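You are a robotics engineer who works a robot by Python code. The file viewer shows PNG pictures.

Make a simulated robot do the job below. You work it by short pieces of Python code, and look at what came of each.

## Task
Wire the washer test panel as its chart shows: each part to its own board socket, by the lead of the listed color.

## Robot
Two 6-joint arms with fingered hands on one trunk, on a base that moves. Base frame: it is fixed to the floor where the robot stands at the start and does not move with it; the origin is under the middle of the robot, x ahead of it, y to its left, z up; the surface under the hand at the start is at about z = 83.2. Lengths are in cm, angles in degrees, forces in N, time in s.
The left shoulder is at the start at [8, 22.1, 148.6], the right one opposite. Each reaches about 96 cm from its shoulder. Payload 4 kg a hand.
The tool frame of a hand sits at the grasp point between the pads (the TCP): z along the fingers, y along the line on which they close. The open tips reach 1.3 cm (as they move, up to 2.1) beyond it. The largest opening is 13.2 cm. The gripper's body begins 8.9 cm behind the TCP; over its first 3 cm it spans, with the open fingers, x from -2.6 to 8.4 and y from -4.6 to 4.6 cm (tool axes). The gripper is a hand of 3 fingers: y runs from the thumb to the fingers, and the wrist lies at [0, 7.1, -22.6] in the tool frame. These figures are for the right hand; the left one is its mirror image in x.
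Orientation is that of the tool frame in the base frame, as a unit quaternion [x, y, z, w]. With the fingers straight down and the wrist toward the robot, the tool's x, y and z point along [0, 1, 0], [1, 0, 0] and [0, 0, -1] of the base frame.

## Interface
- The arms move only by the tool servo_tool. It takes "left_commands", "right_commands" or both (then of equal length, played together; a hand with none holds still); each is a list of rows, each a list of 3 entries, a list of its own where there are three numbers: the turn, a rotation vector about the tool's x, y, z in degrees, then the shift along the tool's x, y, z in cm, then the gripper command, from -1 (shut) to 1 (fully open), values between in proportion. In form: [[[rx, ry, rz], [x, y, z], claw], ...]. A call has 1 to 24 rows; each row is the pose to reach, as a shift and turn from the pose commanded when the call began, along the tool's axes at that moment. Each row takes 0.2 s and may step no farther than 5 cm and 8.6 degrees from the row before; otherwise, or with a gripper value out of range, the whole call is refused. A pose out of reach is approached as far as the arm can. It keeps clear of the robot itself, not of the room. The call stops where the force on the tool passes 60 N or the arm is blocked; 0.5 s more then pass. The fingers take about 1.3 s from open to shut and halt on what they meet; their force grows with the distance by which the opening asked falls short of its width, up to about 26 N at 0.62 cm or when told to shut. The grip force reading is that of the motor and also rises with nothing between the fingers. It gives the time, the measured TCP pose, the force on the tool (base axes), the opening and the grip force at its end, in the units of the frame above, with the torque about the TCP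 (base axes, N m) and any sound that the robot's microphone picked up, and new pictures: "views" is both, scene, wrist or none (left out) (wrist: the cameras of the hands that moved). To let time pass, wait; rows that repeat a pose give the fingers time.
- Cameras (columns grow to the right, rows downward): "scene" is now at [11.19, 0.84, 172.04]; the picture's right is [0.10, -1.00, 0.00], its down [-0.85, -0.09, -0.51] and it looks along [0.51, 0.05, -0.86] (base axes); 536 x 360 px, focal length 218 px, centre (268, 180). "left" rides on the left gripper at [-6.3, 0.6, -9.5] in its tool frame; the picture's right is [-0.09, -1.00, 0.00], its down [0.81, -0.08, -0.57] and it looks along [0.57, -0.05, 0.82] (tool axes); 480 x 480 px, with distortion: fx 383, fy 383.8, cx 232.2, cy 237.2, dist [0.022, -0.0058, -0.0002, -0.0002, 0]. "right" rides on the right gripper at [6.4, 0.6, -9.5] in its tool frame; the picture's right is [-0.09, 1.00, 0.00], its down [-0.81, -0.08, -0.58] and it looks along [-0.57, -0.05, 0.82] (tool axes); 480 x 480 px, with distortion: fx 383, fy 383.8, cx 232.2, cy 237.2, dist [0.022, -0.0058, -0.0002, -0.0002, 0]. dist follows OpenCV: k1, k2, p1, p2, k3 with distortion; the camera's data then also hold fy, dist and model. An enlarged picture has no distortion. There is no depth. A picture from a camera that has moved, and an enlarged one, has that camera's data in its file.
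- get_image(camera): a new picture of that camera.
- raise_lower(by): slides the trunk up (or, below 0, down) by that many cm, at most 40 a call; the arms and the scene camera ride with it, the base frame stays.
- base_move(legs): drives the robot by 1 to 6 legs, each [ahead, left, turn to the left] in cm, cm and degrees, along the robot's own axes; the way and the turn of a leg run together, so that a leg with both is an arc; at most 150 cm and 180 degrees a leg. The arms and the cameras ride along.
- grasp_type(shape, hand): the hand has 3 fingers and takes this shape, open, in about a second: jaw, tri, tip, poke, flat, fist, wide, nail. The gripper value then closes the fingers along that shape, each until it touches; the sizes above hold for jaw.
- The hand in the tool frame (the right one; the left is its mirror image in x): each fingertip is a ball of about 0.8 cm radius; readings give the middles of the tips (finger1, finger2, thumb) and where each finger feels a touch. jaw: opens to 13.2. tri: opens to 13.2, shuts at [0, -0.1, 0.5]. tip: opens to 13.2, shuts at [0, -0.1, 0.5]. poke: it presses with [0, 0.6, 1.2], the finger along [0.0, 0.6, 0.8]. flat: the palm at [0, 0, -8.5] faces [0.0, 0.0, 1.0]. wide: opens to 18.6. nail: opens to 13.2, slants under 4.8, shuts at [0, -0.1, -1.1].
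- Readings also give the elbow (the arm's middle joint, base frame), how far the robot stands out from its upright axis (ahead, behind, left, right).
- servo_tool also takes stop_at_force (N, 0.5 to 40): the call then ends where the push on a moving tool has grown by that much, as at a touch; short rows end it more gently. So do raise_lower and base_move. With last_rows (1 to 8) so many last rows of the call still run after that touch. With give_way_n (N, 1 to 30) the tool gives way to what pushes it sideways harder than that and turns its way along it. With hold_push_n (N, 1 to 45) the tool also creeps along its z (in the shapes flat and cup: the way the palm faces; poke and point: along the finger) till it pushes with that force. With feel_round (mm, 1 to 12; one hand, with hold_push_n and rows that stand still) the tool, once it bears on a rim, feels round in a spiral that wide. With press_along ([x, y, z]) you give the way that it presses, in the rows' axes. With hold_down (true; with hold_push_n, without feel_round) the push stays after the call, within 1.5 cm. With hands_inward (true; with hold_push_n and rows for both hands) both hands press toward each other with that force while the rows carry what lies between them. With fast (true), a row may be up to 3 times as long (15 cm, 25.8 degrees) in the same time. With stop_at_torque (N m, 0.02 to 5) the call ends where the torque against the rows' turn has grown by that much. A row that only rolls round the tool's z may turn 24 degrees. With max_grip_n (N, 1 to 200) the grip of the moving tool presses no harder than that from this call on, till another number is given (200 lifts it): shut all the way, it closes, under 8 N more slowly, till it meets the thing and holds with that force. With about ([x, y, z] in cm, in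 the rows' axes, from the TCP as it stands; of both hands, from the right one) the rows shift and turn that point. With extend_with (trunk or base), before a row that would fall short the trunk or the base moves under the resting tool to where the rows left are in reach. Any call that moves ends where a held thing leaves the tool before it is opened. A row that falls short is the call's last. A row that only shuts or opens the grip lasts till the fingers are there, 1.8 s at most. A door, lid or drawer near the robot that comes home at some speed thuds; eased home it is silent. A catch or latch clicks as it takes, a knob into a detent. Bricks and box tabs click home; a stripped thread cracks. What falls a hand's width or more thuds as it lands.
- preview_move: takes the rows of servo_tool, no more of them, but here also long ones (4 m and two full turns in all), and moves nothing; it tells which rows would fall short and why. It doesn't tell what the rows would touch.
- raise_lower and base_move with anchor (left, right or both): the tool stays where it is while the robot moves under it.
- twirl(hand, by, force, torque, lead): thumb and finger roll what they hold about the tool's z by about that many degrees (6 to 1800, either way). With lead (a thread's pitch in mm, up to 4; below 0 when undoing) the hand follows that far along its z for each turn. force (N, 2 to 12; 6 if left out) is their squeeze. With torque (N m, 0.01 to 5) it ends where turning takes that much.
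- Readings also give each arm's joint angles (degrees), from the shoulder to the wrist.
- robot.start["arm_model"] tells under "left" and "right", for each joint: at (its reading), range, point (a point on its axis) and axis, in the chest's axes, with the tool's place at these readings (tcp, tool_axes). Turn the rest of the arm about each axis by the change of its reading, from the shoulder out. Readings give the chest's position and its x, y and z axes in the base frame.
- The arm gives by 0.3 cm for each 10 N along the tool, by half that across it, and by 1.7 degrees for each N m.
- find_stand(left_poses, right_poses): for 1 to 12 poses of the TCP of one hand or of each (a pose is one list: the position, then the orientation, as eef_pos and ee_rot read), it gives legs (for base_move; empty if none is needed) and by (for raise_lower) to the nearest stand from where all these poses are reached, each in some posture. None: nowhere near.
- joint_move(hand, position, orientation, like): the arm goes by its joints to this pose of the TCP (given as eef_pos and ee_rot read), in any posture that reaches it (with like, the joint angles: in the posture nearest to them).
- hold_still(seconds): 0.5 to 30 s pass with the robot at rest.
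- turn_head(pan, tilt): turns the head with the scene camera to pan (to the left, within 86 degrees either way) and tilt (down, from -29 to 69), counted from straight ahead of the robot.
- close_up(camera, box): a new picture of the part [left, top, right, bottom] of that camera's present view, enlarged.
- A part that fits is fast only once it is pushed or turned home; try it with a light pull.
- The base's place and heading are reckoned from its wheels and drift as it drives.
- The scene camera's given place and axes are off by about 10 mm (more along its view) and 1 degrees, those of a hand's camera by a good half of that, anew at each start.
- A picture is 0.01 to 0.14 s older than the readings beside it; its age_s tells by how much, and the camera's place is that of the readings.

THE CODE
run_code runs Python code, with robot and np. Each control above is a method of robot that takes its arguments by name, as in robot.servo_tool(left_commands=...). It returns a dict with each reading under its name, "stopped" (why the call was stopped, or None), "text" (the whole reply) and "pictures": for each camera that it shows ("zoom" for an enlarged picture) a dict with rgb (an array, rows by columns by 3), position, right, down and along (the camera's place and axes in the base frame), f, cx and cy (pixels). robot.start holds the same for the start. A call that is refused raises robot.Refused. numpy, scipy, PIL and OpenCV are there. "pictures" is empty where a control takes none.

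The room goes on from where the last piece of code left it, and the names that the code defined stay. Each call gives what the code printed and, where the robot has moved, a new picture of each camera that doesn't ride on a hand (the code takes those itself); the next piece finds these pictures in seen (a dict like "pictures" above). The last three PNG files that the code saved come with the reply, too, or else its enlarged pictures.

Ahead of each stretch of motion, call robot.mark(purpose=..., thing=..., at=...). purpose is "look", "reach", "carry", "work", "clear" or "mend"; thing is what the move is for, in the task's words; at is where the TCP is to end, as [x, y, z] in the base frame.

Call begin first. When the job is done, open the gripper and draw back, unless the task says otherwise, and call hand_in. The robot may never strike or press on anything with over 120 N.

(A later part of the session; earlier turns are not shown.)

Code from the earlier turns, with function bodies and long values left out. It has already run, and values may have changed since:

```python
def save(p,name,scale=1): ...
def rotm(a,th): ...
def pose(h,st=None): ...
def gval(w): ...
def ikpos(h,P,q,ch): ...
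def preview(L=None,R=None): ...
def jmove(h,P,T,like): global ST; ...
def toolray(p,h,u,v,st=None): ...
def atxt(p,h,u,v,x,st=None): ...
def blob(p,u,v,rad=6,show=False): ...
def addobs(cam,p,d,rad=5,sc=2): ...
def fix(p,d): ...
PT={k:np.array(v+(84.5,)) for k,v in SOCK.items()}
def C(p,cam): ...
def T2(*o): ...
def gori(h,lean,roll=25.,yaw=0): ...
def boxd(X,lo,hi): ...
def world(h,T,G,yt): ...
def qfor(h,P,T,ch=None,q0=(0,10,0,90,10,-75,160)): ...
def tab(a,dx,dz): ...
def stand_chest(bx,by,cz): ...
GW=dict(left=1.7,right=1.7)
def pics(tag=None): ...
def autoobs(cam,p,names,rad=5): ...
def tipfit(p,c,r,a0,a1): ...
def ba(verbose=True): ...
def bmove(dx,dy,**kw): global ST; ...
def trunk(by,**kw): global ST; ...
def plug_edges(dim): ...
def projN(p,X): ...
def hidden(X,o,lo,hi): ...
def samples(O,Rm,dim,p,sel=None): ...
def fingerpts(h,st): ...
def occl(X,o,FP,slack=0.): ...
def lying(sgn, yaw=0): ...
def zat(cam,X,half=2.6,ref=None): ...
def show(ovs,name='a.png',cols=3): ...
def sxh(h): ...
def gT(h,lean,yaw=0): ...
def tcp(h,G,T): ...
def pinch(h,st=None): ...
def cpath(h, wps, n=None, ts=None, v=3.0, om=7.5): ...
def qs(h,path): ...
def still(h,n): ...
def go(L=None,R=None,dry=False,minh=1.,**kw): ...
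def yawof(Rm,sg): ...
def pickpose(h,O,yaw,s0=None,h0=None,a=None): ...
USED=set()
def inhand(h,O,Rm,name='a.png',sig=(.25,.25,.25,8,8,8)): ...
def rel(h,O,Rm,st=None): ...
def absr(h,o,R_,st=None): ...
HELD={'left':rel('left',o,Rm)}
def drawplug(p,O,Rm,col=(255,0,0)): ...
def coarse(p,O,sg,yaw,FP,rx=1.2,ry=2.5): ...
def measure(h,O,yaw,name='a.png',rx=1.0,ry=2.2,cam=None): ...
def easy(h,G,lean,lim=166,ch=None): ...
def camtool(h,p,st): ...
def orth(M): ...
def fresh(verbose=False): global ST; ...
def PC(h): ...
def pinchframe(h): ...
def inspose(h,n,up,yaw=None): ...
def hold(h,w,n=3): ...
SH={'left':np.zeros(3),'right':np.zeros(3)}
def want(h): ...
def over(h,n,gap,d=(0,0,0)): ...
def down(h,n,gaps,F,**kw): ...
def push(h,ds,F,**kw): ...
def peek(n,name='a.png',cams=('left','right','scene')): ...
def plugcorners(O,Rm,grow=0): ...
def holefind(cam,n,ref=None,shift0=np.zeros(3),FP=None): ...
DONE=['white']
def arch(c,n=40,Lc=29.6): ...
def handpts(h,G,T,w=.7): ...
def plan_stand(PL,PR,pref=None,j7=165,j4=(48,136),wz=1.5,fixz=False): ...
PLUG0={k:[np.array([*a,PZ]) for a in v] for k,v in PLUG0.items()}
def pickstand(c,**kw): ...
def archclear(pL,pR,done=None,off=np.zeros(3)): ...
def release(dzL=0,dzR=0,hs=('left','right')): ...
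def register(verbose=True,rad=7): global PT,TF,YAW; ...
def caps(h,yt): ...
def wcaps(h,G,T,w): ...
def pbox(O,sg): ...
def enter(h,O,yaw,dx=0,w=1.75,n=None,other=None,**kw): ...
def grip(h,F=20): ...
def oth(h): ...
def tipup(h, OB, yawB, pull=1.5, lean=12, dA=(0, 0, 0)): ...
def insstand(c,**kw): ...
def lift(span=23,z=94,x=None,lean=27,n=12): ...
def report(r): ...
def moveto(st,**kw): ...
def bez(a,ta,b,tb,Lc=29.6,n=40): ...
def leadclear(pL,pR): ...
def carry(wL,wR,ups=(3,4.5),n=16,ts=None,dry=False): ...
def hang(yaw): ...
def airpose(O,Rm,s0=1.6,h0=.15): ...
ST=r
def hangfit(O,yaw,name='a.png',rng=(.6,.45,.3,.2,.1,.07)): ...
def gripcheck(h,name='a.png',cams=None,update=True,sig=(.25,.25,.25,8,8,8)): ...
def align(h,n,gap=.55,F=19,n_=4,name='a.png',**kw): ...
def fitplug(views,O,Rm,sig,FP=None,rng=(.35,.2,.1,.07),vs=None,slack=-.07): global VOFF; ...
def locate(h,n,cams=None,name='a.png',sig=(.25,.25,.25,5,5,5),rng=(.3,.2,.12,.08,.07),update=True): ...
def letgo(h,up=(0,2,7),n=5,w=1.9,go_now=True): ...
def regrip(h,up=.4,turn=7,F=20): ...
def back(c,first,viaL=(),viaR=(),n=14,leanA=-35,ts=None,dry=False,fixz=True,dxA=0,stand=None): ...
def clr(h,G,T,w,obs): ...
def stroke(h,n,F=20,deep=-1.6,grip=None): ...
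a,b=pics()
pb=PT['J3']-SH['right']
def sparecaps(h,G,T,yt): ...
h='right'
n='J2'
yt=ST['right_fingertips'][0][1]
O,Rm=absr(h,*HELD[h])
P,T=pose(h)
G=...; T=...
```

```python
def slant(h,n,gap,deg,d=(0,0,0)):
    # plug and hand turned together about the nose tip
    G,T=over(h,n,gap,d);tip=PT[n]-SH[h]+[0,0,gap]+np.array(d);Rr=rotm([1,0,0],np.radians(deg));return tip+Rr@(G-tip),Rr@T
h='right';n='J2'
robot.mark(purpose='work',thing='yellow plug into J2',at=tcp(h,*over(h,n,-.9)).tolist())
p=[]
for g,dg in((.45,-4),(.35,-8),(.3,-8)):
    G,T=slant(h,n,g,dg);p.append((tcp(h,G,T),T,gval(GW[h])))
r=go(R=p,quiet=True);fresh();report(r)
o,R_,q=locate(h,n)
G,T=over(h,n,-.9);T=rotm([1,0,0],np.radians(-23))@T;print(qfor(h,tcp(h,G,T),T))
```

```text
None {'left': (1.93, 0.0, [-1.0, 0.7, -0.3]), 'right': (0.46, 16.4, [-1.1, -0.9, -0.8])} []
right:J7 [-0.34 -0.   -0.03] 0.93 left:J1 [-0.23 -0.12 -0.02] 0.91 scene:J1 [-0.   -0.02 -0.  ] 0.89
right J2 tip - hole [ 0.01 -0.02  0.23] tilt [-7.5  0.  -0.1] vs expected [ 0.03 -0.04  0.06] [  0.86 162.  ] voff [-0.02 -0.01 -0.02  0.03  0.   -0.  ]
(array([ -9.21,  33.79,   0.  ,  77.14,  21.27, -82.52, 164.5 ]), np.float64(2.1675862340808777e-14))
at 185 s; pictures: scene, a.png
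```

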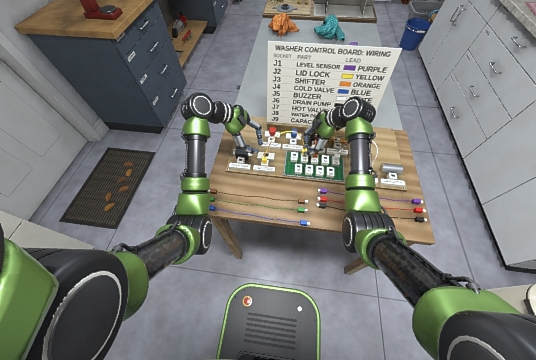

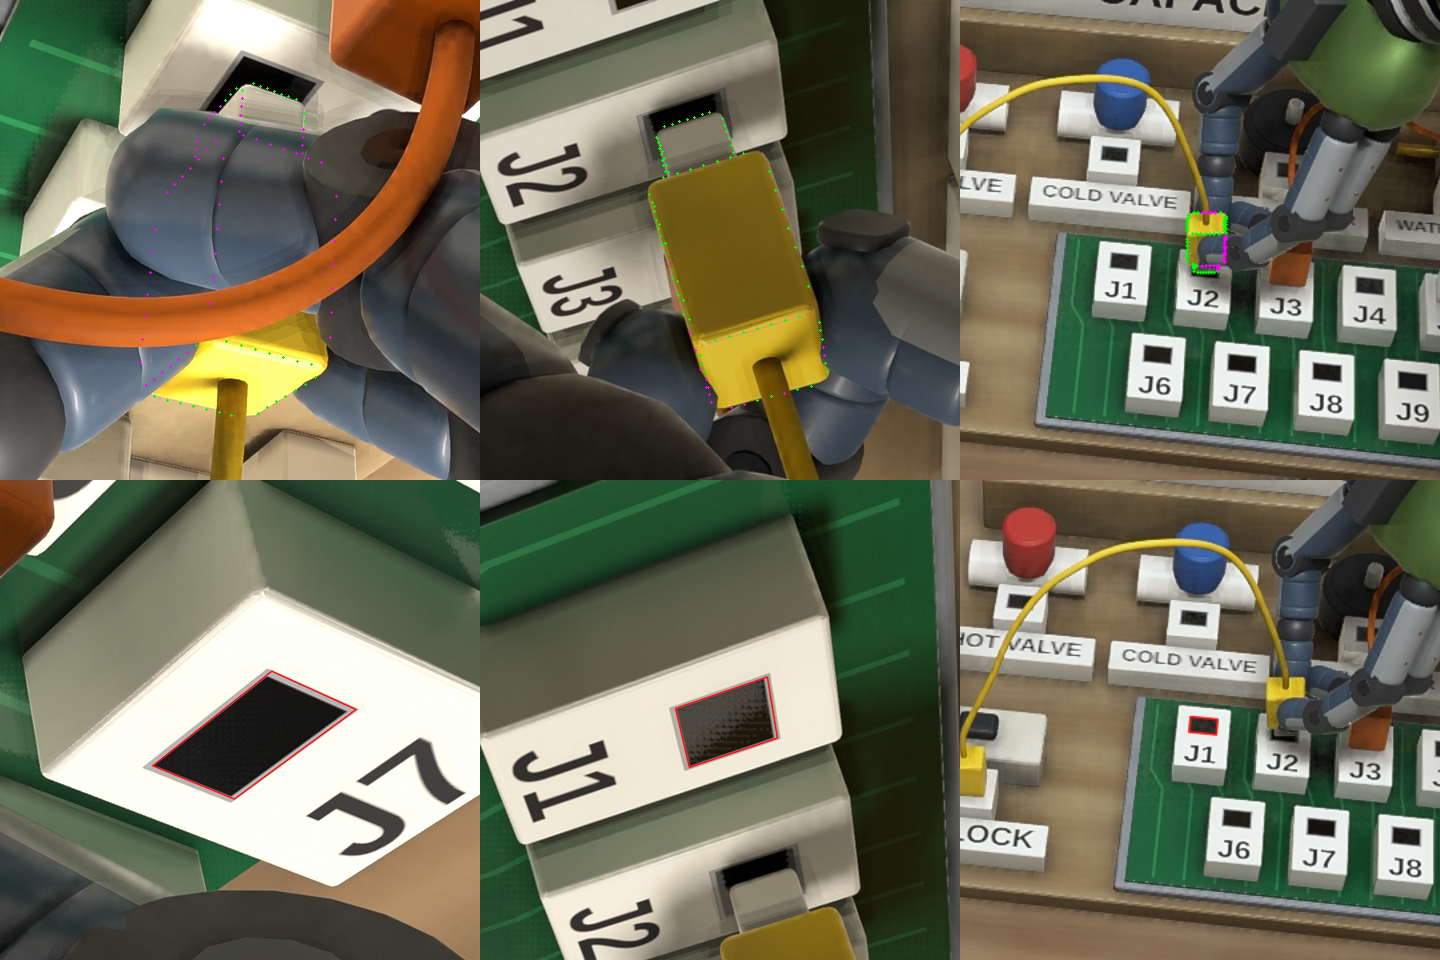

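```python
p=[]
for g in(0,-.25,-.5):
    G,T=slant(h,n,g,-7.5);p.append((tcp(h,G,T),T,gval(GW[h])))
r=go(R=p,quiet=True,stop_at_force=8);fresh();report(r);print([l for l in ST['text'].split('\n') if l.startswith('right_touch')])
o,R_,q=locate(h,n,update=False)
```

```text
None {'left': (1.93, 0.0, [1.0, -0.1, -0.3]), 'right': (0.46, 17.1, [-1.1, 0.6, 5.0])} []
['right_touch: [[1.67, 2.2, -0.45], [-0.89, 0.94, 0.51], [-0.31, -0.16, 0.27]]']
right:J7 [-0.45 -0.13 -0.01] 0.92 left:J1 [-0.28 -0.19  0.1 ] 0.93 scene:J1 [-0.01 -0.02 -0.  ] 0.88
right J2 tip - hole [-0.05  0.01 -0.13] tilt [-8.7  0.5  0.2] vs expected [ 0.   -0.03  0.01] [  0.91 172.  ] voff [ 0.02 -0.02  0.01  0.02 -0.   -0.  ]
at 186 s; pictures: scene, a.png
```

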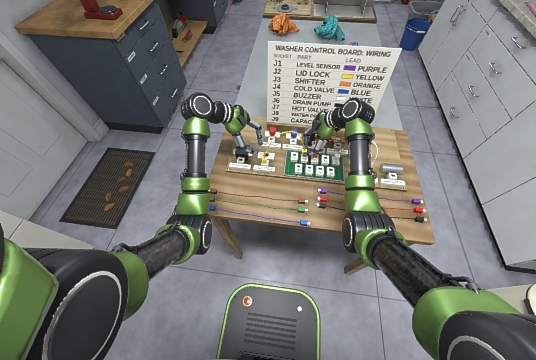

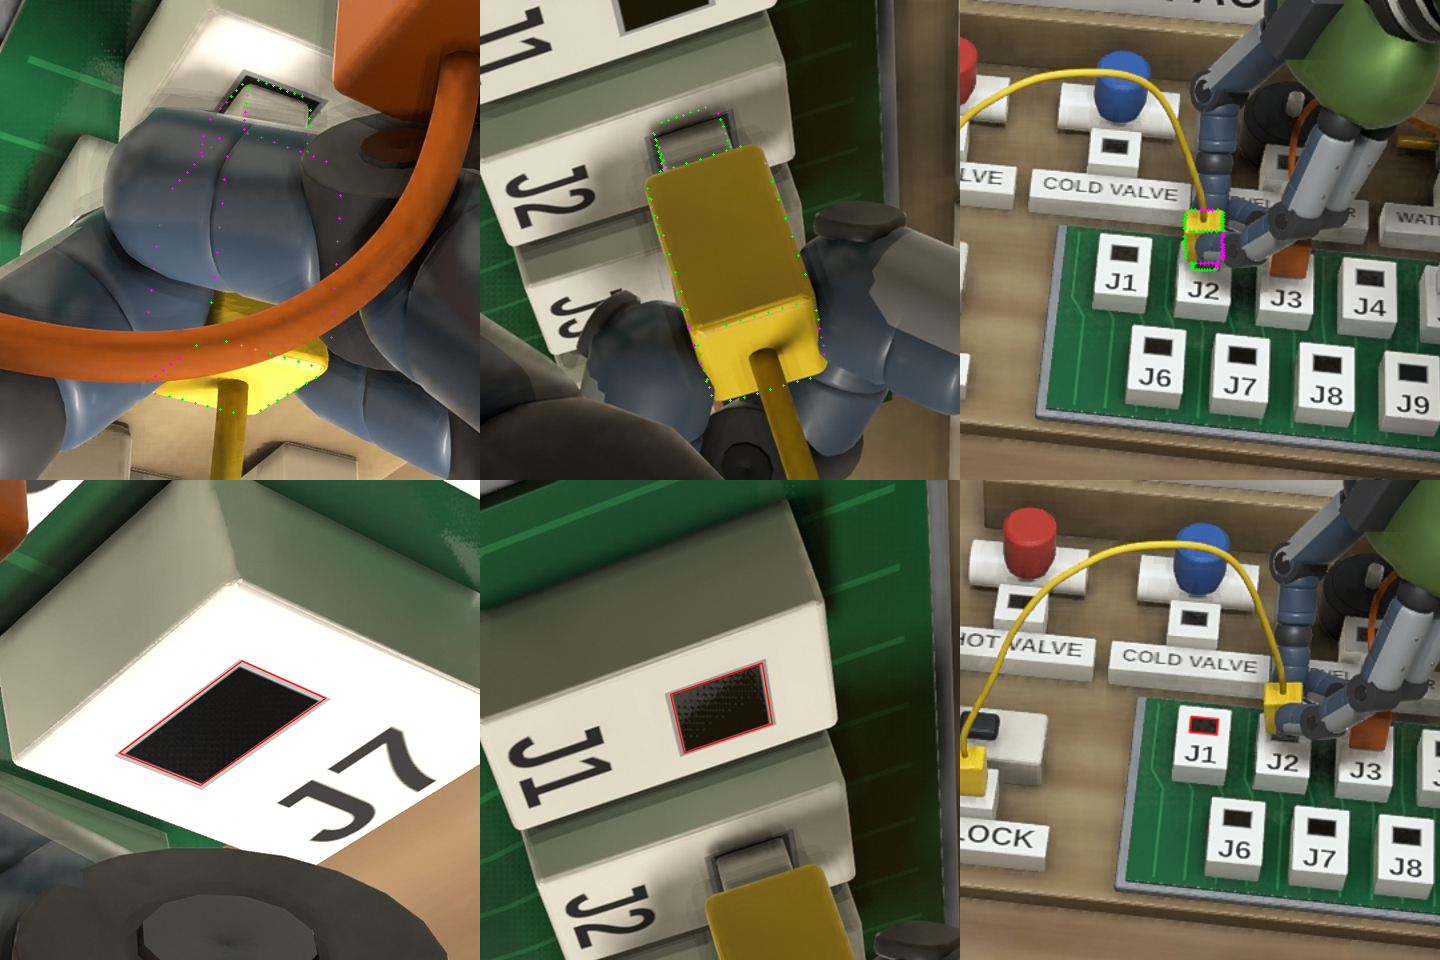

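```python
pb=PT['J3']-SH['right'];OB_=(pb+[-.7,-.9,0],pb+[.7,.9,2.4]);yt=ST['right_fingertips'][0][1];print(ST['right_fingertips'])
g0=pinch(h);T0_=pose(h)[1];print('now',boxd(sparecaps(h,g0,T0_,yt),*OB_),'lean',np.degrees(np.arctan2(T0_[1,2],-T0_[2,2])))
HELD[h]=rel(h,o-SH[h],R_)
def piv(h,n,gap,tilt,extra):
    G,T=slant(h,n,gap,tilt);return G,rotm([1,0,0],np.radians(extra))@T
seq=[(-.35,-12,0),(-.45,-11,-5),(-.5,-8,-12),(-.55,-4,-20),(-.65,0,-28),(-.9,0,-30)]
for s in seq:
    G,T=piv(h,n,*s);print(s,round(boxd(sparecaps(h,G,T,yt),*OB_),2),round(np.degrees(np.arctan2(T[1,2],-T[2,2]))),G-g0)
p=[(tcp(h,*piv(h,n,*s)),piv(h,n,*s)[1],gval(GW[h])) for s in seq]
go(R=p,dry=True)
```

```text
[[1.24, 0.0, 0.1], [-1.16, 1.5, 0.56], [-0.06, -0.72, 0.24]]
now 0.2030341369259182 lean 22.42815413084761
(-0.35, -12, 0) 0.29 19 [ 0.02  0.14 -0.24]
(-0.45, -11, -5) 0.35 15 [ 0.02  0.1  -0.33]
(-0.5, -8, -12) 0.36 11 [ 0.02 -0.04 -0.37]
(-0.55, -4, -20) 0.32 7 [ 0.02 -0.23 -0.4 ]
(-0.65, 0, -28) 0.23 3 [ 0.02 -0.42 -0.5 ]
(-0.9, 0, -30) 0.18 1 [ 0.02 -0.42 -0.75]
n=6 hands 13.8 chart 8.9 span 19.5-20.1 | right step [0.3 4. ] J4 76..77 J6>-83 J7<165
at 186 s; pictures: none, as the robot has not moved
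```

```python
r=go(R=p,quiet=True,stop_at_force=12);fresh();report(r);print([l for l in ST['text'].split('\n') if l.startswith('right_touch')],r['right_ft_torque'],r['right_fingertips'])
peek('J2')
```

```text
None {'left': (1.93, 0.0, [1.6, -0.9, -0.3]), 'right': (0.49, 17.2, [-0.3, 1.9, 7.2])} []
['right_touch: [-, [-0.88, 1.11, 0.49], [-0.12, -0.15, 0.34]]'] [0.08, 0.08, -0.06] [[1.2, 0.07, 0.02], [-1.16, 1.5, 0.56], [-0.01, -0.69, 0.19]]
at 188 s; pictures: scene, a.png
```

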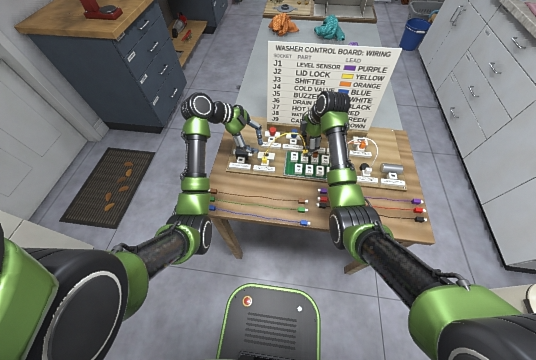

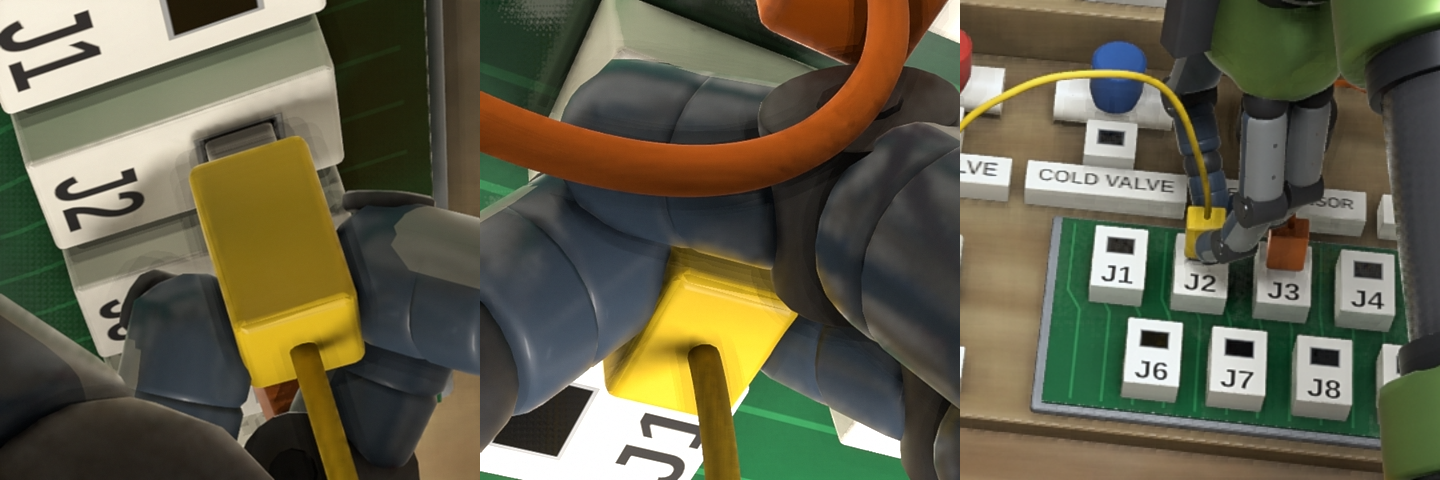

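```python
HELD[h]=rel(h,PT[n]-SH[h]+[0,0.05,.5],rotm([1,0,0],np.radians(-3))@want(h))
o,R_,q=locate(h,n)
O,Rm=absr(h,*HELD[h]);P,T=pose(h);print('tips',[(Rm.T@(P+T@np.array(t)-O)).round(2).tolist() for t in ST[h+'_fingertips']])
```

```text
right:J1 [-0.47 -0.03  0.08] 0.95 left:J1 [-0.3  -0.19  0.09] 0.91 scene:J1 [-0.01 -0.02 -0.  ] 0.87
right J2 tip - hole [-0.04  0.07 -0.42] tilt [-2.2 -0.4 -0.5] vs expected [-0.03 -0.04 -0.11] [  0.76 157.  ] voff [-0.03  0.03 -0.   -0.    0.01  0.01]
tips [[1.61, 1.64, 1.27], [1.63, 0.39, -1.25], [1.52, 0.2, 1.24]]
at 188 s; pictures: a.png
```

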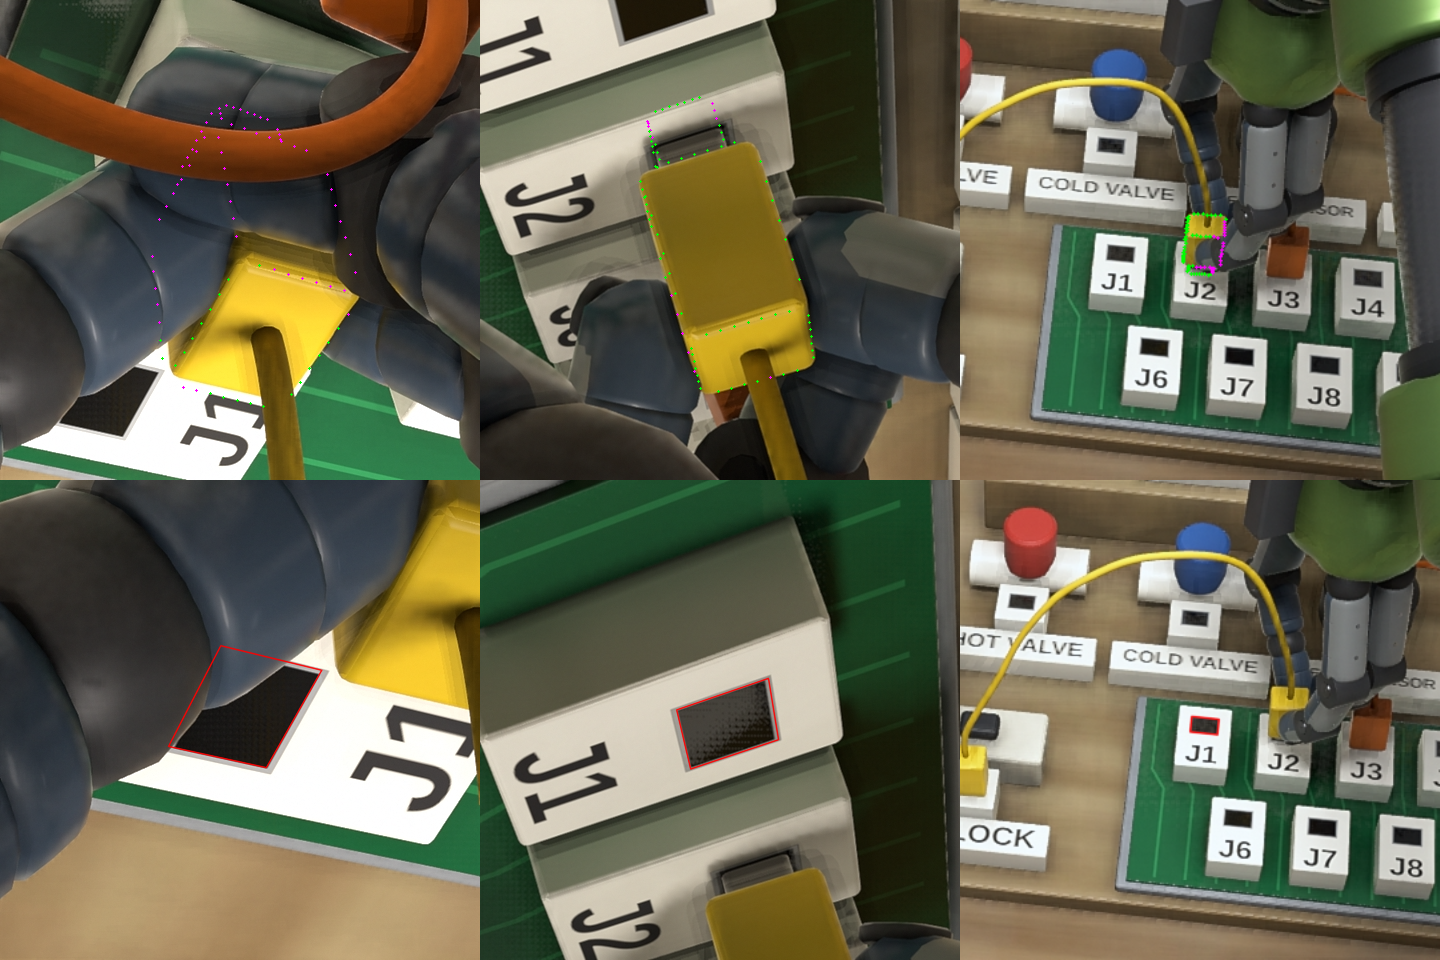

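```python
def push2(h,ds,F,side=(0,0),grip=None):
    P,T=pose(h);kw=dict(max_grip_n=grip) if grip else {}
    r=go(**{h[0].upper():[(P+[side[0]*min(1,d/ds[1]),side[1]*min(1,d/ds[1]),-d],T,gval(GW[h])) for d in ds]},stop_at_force=F,quiet=True,**kw);fresh();report(r)
    print('moved',pose(h)[0]-P,[l for l in r['text'].split('\n') if l.startswith(h+'_touch')]);return 'snap' in r['text']
ok=push2('right',[.25,.5,.75,1.0,1.15],14,side=(0,-.12),grip=20);print(ok);peek('J2')
```

```text
None {'left': (1.93, 0.1, [-0.5, 0.0, -0.9]), 'right': (0.57, 20.1, [1.3, 2.1, 16.4])} ['heard: snap']
moved [ 0.03 -0.09 -0.74] ['right_touch: [[1.92, 2.28, -0.79], [-0.91, 1.07, 0.59], [-0.18, -0.05, 0.22]]']
True
at 189 s; pictures: scene, a.png
```

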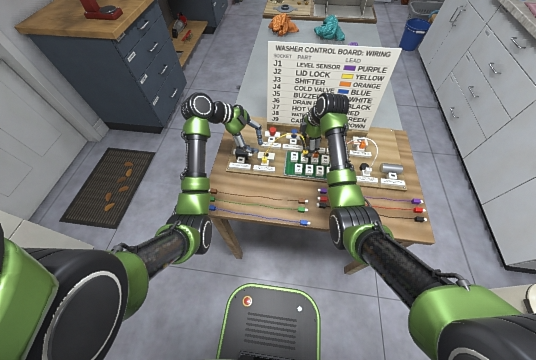

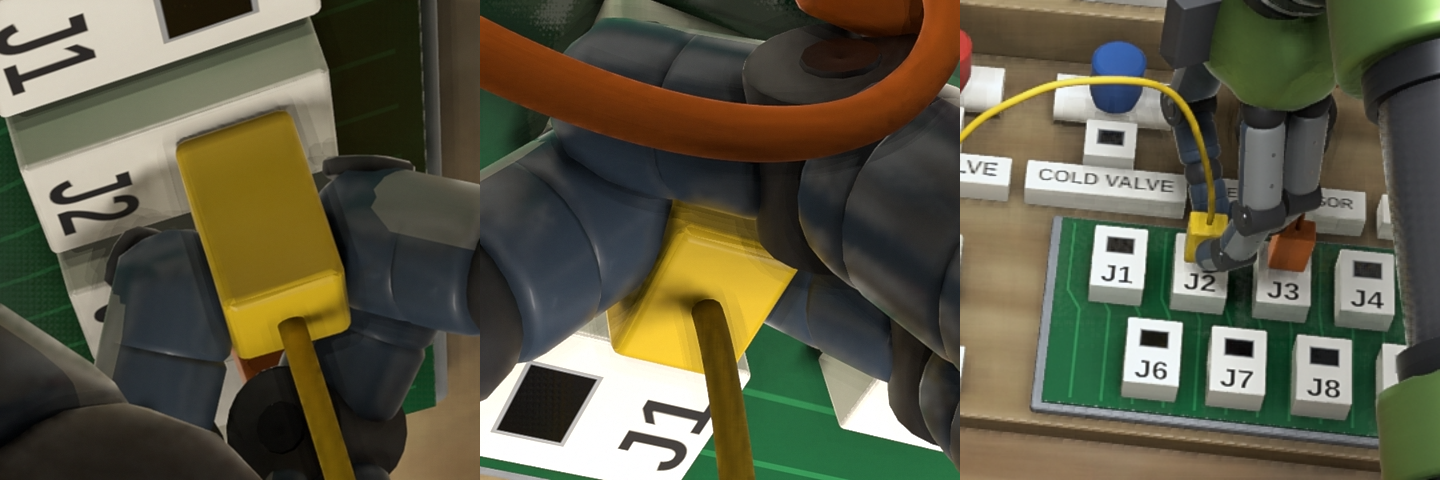

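```python
USED.add('J2');letgo('right',up=(0,2,8),n=7);DONE.append('yellow')
z=robot.close_up(camera='scene',box=[235,110,375,204])['pictures']['zoom'];save(z,'c.png',2)
a,b=pics(); show([np.asarray(a['rgb']).astype('uint8'),np.asarray(b['rgb']).astype('uint8')],'b.png')
CUR='blue';st=pickstand(CUR,fixz=True);print(pinch('left'),pinch('right'));insstand(CUR,fixz=True)
```

```text
n=12 hands 13.9 chart 9.4 span 19.8-21.1 | right step [1.  8.5] J4 76..86 J6>-87 J7<167 
None {'left': (1.93, 0.0, [0.3, 0.5, 0.5]), 'right': (1.8, 0.1, [0.6, -0.6, -0.4])} []
stand [ -4.05  23.75 130.77] J7 [165. 165.] J4 [101. 103.]
[62.47 24.88 94.23] [67.84  5.44 94.98]
stand [  1.61   7.04 130.77] J7 [155. 159. 161. 165.] J4 [60. 65. 82. 85.]
at 192 s; pictures: scene, c.png, b.png
```

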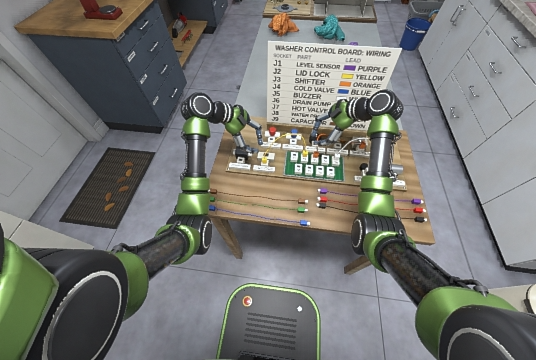

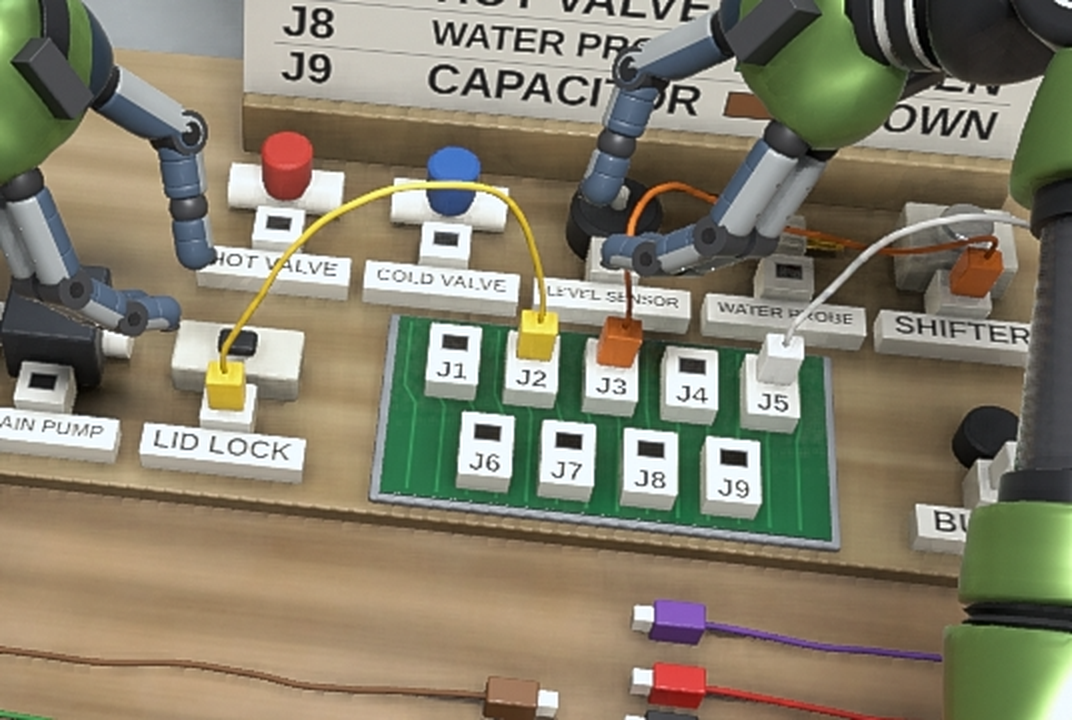

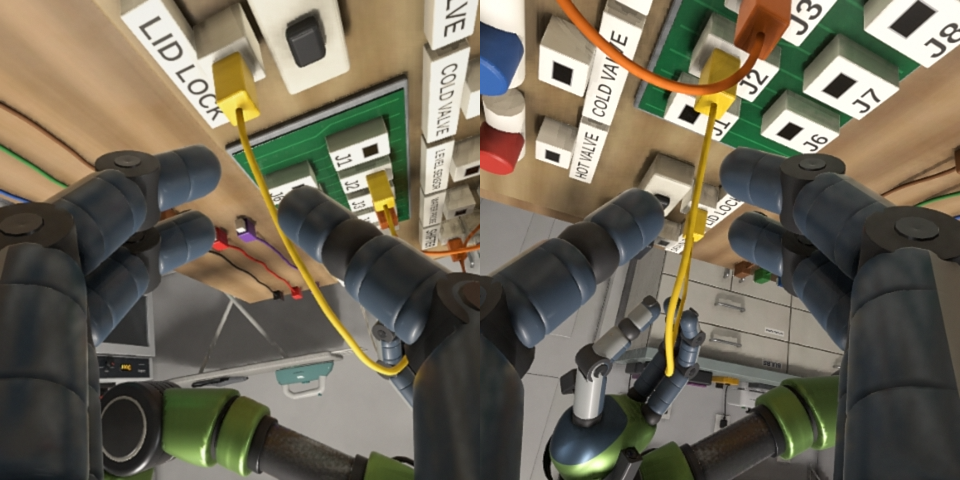

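```python
st=np.array([-4.0,23.75,130.77])
for kw in (dict(viaL=[((58,28,96),28)],viaR=[((63,2,99),30)]),dict(viaL=[((58,28,96),28)],viaR=[((62,3.5,97),28)])):
    try: back(CUR,'right',leanA=-30,n=15,stand=st,dry=True,**kw)
    except Exception as e: print(e)
```

```text
arches [('left', (np.float64(2.8), 'yellow', 0)), ('right', (np.float64(1.2), 'orange', 0))]
arches [('left', (9, None, None)), ('right', (9, None, None))]
arches [('left', (9, None, None)), ('right', (9, None, None))]
arches [('left', (9, None, None)), ('right', (9, None, None))]
arches [('left', (9, None, None)), ('right', (9, None, None))]
n=15 hands 13.3 chart 11.8 span 23.2-29.3 | left step [1.4 3.4] J4 99..132 J6>-103 J7<166 | right step [2.5 8.8] J4 88..126 J6>-110 J7<167 NOT OK
path refused
arches [('left', (np.float64(2.8), 'yellow', 0)), ('right', (np.float64(1.4), 'orange', 0))]
arches [('left', (9, None, None)), ('right', (9, None, None))]
arches [('left', (9, None, None)), ('right', (9, None, None))]
arches [('left', (9, None, None)), ('right', (9, None, None))]
arches [('left', (9, None, None)), ('right', (9, None, None))]
n=15 hands 13.3 chart 12.3 span 22.5-29.3 | left step [1.4 3.4] J4 99..132 J6>-103 J7<166 | right step [2.2 7.8] J4 89..127 J6>-108 J7<167
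at 192 s; pictures: none, as the robot has not moved
```

```python
robot.mark(purpose='reach',thing='blue lead, right plug',at=tcp('right',*pickpose('right',TF(PLUG0[CUR][1]),0)[:2]).tolist())
back(CUR,'right',leanA=-30,n=15,stand=st,viaL=[((58,28,96),28)],viaR=[((62,4,97.5),28)])
moveto(st); register(rad=10)
a,b=pics(); show([np.asarray(a['rgb']).astype('uint8'),np.asarray(b['rgb']).astype('uint8')],'b.png')
print(pinch('left'),pinch('right'))
oA,yA,q=measure('right',TF(PLUG0[CUR][1]),0,rx=.8,ry=1)
oB,yB,q=measure('left',TF(PLUG0[CUR][0]),0,rx=.8,ry=1,name='c.png')
```

```text
arches [('left', (np.float64(2.8), 'yellow', 0)), ('right', (np.float64(1.6), 'orange', 0))]
arches [('left', (9, None, None)), ('right', (9, None, None))]
arches [('left', (9, None, None)), ('right', (9, None, None))]
arches [('left', (9, None, None)), ('right', (9, None, None))]
arches [('left', (9, None, None)), ('right', (9, None, None))]
n=15 hands 13.3 chart 12.2 span 22.3-29.3 | left step [1.4 3.4] J4 99..132 J6>-103 J7<166 | right step [2.2 7.9] J4 89..127 J6>-109 J7<166 
None {'left': (1.96, 0.1, [0.2, -0.1, 0.5]), 'right': (1.8, 0.0, [-0.6, 0.3, -0.6])} []
base [-3.67, 23.46, -0.3] None
register [-0.   -1.02 -0.72] ['J1', 'J4', 'J7', 'J9', 'cold', 'drain', 'hot', 'level', 'water'] res 0.015 0.11
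[41.15 38.49 93.12] [40.58  9.92 91.1 ]
right plug [40.85  5.6  82.9 ] yaw -3.4 [ 0.88 90.  ]
left plug [42.45 40.08 82.9 ] yaw -2.7 [  0.91 104.  ]
at 198 s; pictures: scene, b.png, a.png, c.png
```

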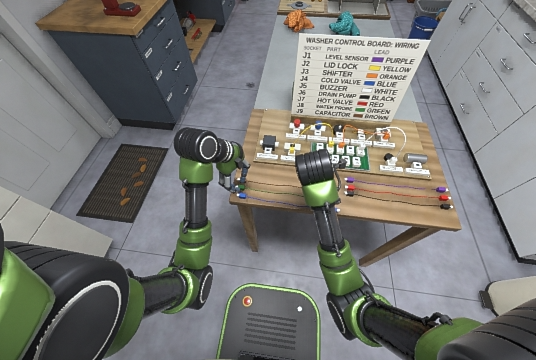

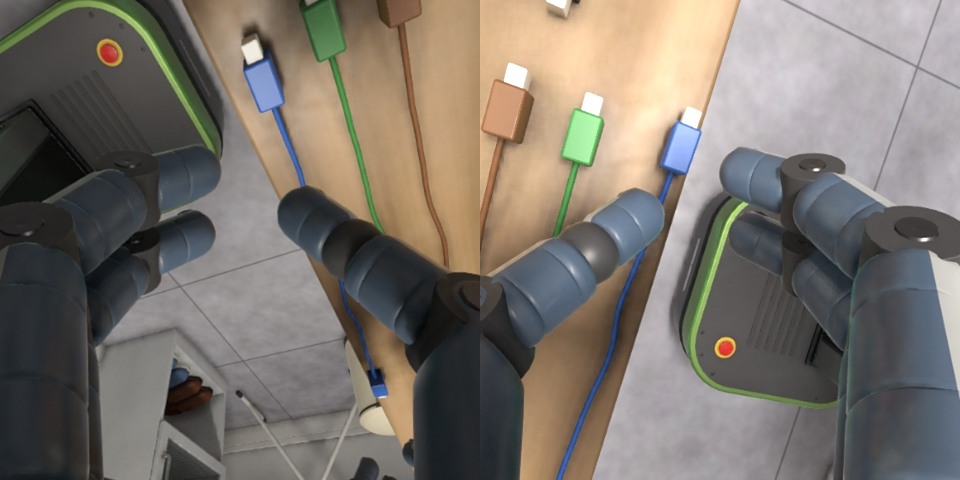

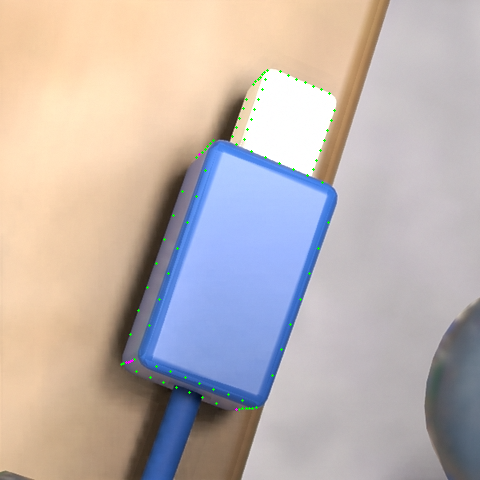

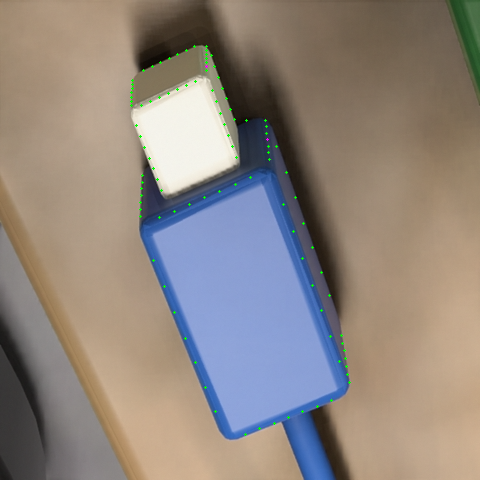

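```python
enter('right',oA,yA,dx=.15,w=1.85)
```

```text
n=8 hands 4.6 chart 34.2 span 29.5-32.9 | right step [1.9 8. ] J4 100..118 J6>-102 J7<167 
entered right None F [0.5, 0.7, 2.6] ['right_touch: [-, -, [-0.5, -1.94, 1.48]]']
right plug [40.9   5.54 82.9 ] yaw -3.7 [ 0.9 82. ]
pinch - wanted [-0.06  0.09 -0.01]
at 200 s; pictures: scene, a.png
```

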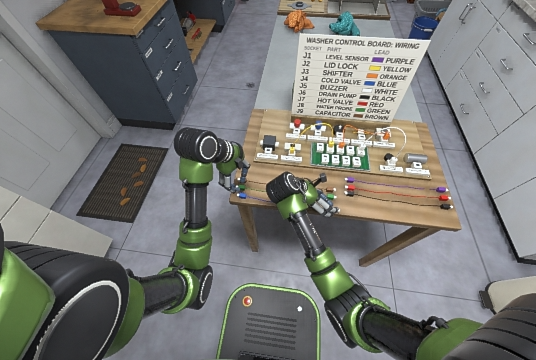

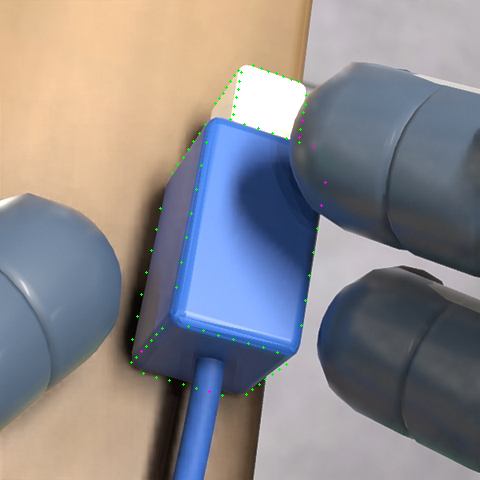

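```python
grip('right',11)
gripcheck('right',name='b.png',cams=('right',))
oB,yB,qB=tipup('right',oB,yB,pull=1.5,dA=(1.2,0,.5))
a,b=pics(); show([np.asarray(a['rgb']).astype('uint8'),np.asarray(b['rgb']).astype('uint8')],'c.png')
```

```text
grip right w 1.18 gf 11.4 [[1.19, 0.48, 0.16], [-1.23, 1.29, 0.47], [0.03, -1.05, 0.24]] ['right_touch: [-, [-0.91, 0.75, 0.33], [-0.26, -0.52, 0.26]]']
right [ 0.91 33.  ] turn [-5.7  1.8 -0.9] tips [[1.03, 1.94, 0.67], [1.99, 0.58, -1.29], [1.91, 0.37, 1.36]] a 53.5
n=11 hands 6.9 chart 34.7 span 28.0-32.5 | left step [0.8 6.9] J4 113..131 J6>-103 J7<165 | right step [0.9 7.8] J4 105..125 J6>-97 J7<165 
tipup None w 0.98 gf 11.6 ['right_touch: [-, [-0.97, 0.77, 0.41], [-0.27, -0.64, 0.49]]']
left plug [42.53 38.81 82.9 ] yaw -0.4 [ 0.98 89.  ]
at 204 s; pictures: scene, b.png, a.png, c.png
```

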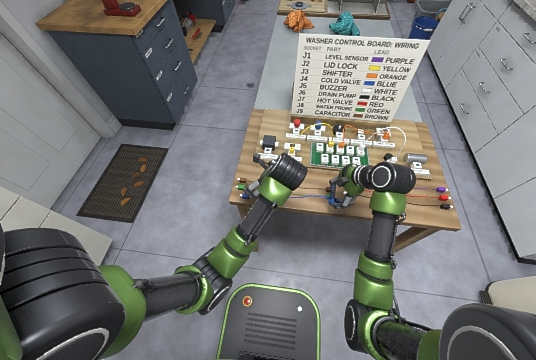

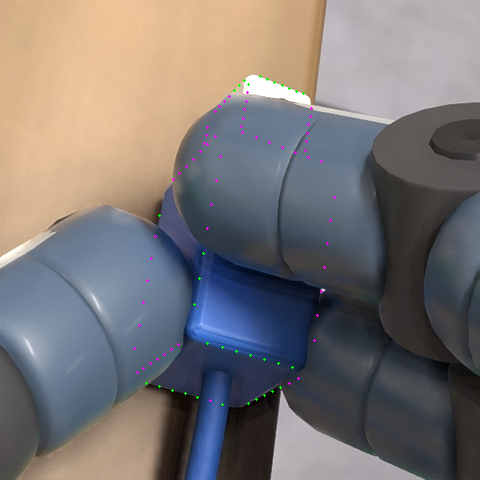

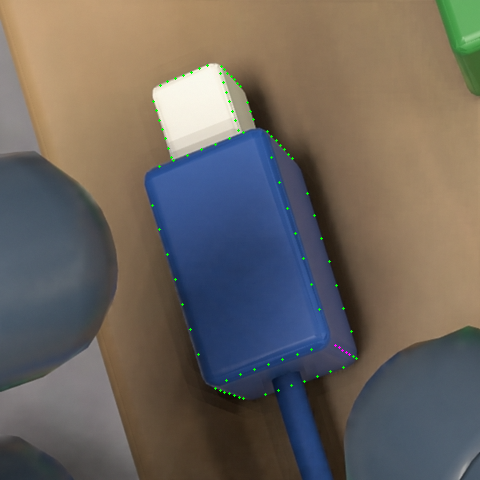

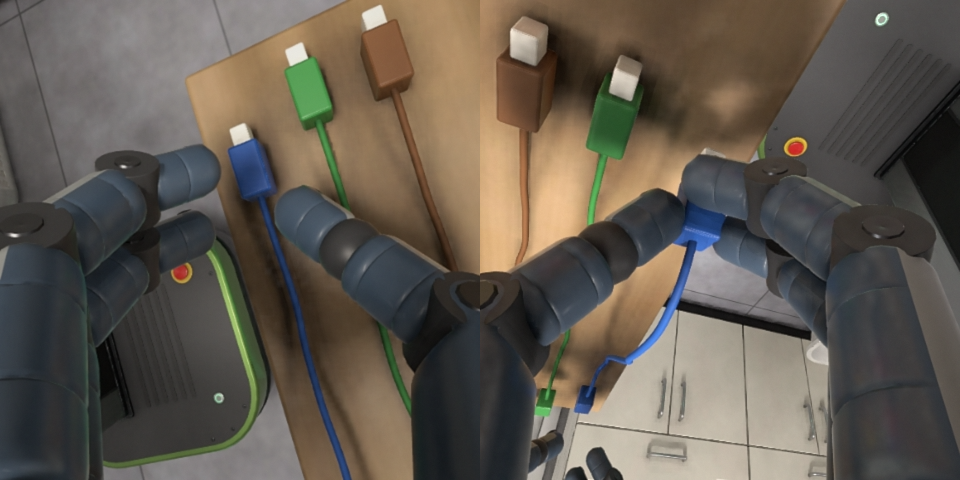

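```python
enter('left',oB,yB,w=1.75,s0=1.9,h0=.45)
```

```text
entered left None F [0.1, -1.6, 3.6] ['left_touch: [-, -, [0.46, -1.74, 1.4]]']
left plug [42.57 38.79 82.9 ] yaw -0.7 [ 0.9 80. ]
pinch - wanted [ 0.09 -0.11  0.02]
at 206 s; pictures: scene, a.png
```

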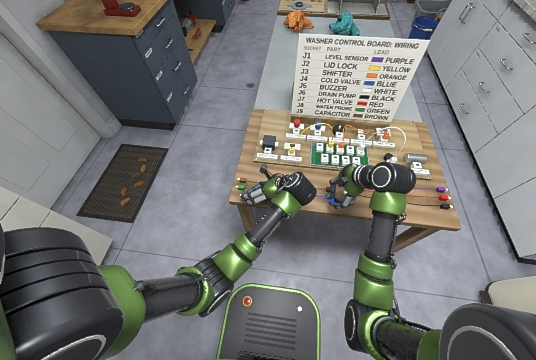

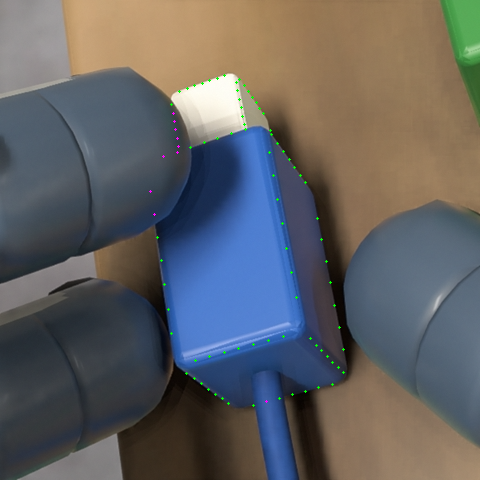

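```python
grip('left',11)
gripcheck('left',name='b.png',cams=('left',))
robot.mark(purpose='carry',thing='blue lead to COLD VALVE and J4',at=tcp('left',*inspose('left','cold',0)).tolist())
lift(span=21,z=98,x=45,n=14)
ov1=gripcheck('left',name=None,cams=('left',));ov2=gripcheck('right',name=None,cams=('right',));show(ov1+ov2,'a.png',cols=2)
print([l for l in ST['text'].split('\n') if '_touch' in l]); print({c:arch(c)[20].round(1) for c in DONE})
```

```text
grip left w 1.06 gf 8.0 [[-1.19, 0.92, 0.39], [1.19, 1.35, 0.46], [-0.01, -1.06, 0.36]] ['left_touch: [[-0.7, 0.72, 1.33], [0.92, 0.89, 0.45], [0.29, -0.41, 0.27]]']
left [ 0.88 43.  ] turn [2.4 0.2 1.8] tips [[0.86, 1.9, -0.25], [1.94, 0.38, 1.29], [1.88, 0.18, -1.4]] a 56.6
n=14 hands 6.8 chart 30.5 span 21.8-29.5 | left step [1.3 8. ] J4 101..123 J6>-108 J7<165 | right step [1.  2.4] J4 116..125 J6>-106 J7<166 
None {'left': (0.7, 10.6, [-0.3, 0.2, -0.3]), 'right': (0.96, 11.2, [0.3, -0.2, 0.3])} []
left [ 0.96 26.  ] turn [-0.6 -0.5  6.1] tips [[0.95, 1.59, -0.52], [1.78, 0.12, 1.46], [1.91, 0.09, -1.19]] a 62.5
right [ 0.97 33.  ] turn [ 6.1 -4.8  1.5] tips [[1.21, 2.09, 0.43], [2.09, 0.59, -1.42], [2.08, 0.53, 1.32]] a 55.8
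['left_touch: [[-0.68, 0.41, 1.29], [0.88, 0.96, 0.58], [0.23, -0.29, 0.29]]', 'right_touch: [-, [-0.96, 0.7, 0.36], [-0.35, -0.68, 0.32]]']
{'white': array([ 64.3,  -9.9, 100.3]), 'orange': array([70.6, -5.6, 97.2]), 'yellow': array([64.8, 14.9, 98.8])}
at 212 s; pictures: scene, b.png, a.png
```

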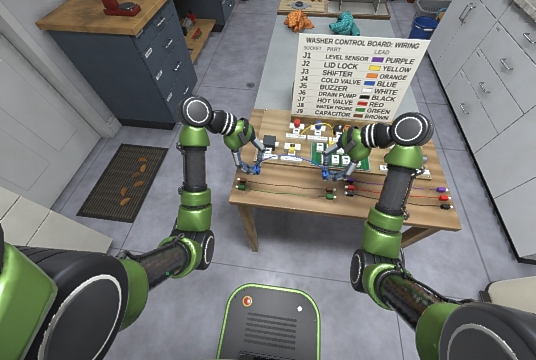

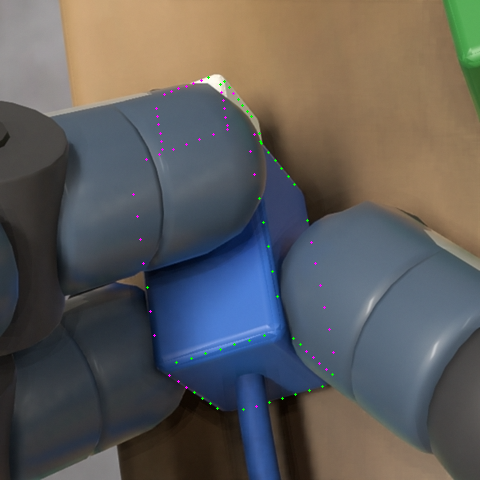

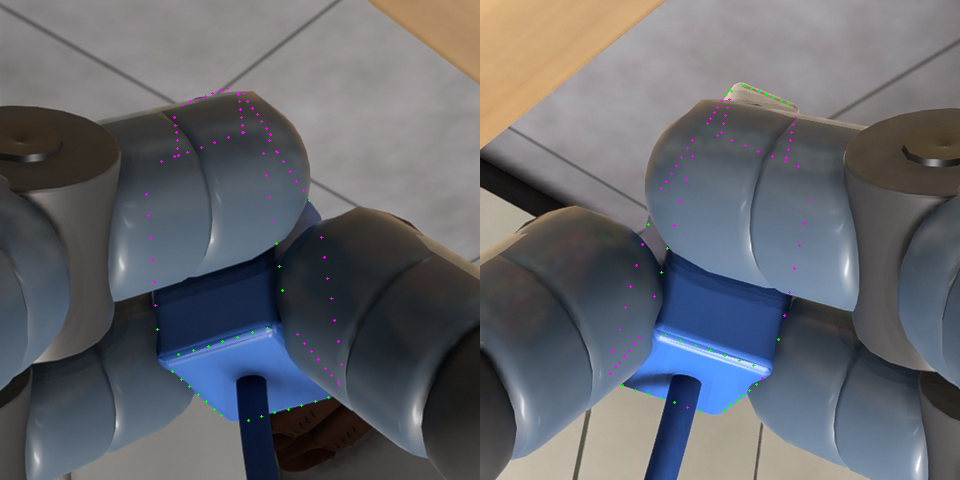

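```python
st=np.array([2.2,6.8,130.77]);moveto(st);register(rad=10);report(ST)
ov1=gripcheck('left',name=None,cams=('left',));ov2=gripcheck('right',name=None,cams=('right',));show(ov1+ov2,'a.png',cols=2)
print(pinch('left'),pinch('right'))
z=robot.close_up(camera='scene',box=[200,110,340,204])['pictures']['zoom'];save(z,'c.png',2)
try: carry([(59,15.5,103),(69,14,103)],[(57,-2,101),(64.5,0.5,100.5)],ups=(3,5.5),n=20,ts=[.28,.58,1],dry=True)
except Exception as e: print(e)
```

```text
base [2.07, 7.04, -0.4] None
register [-0.14 -1.25 -0.93] ['J1', 'J4', 'J6', 'J7', 'J8', 'J9', 'cap', 'cold', 'drain', 'water'] res 0.007 0.08
None {'left': (0.7, 11.1, [-0.6, 0.1, -0.2]), 'right': (0.95, 10.8, [0.5, -0.6, 0.1])} []
left [ 0.96 24.  ] turn [-0.   0.1 -0.1] tips [[0.93, 1.56, -0.52], [1.76, 0.1, 1.46], [1.89, 0.06, -1.19]] a 62.4
right [ 0.91 34.  ] turn [ 1.  -1.1 -0.2] tips [[1.19, 2.06, 0.41], [2.05, 0.53, -1.43], [2.09, 0.52, 1.31]] a 55.6
[50.62 16.51 98.04] [50.92 -4.83 98.3 ]
arches [('left', (np.float64(2.2), 'yellow', 7)), ('right', (np.float64(-0.9), 'orange', 17))]
lead 12ye 10ye 9ye 8ye 6ye 5ye 3ye 2ye 2ye 2ye 4ye 4or 4or 3or 2or 2or 1or(under) 1or 1or 1or
n=20 hands 11.6 chart 3.7 span 15.3-21.5 | left step [2.3 2.7] J4 64..112 J6>-106 J7<167 | right step [1.6 2.4] J4 87..113 J6>-106 J7<168
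at 214 s; pictures: scene, a.png, c.png
```

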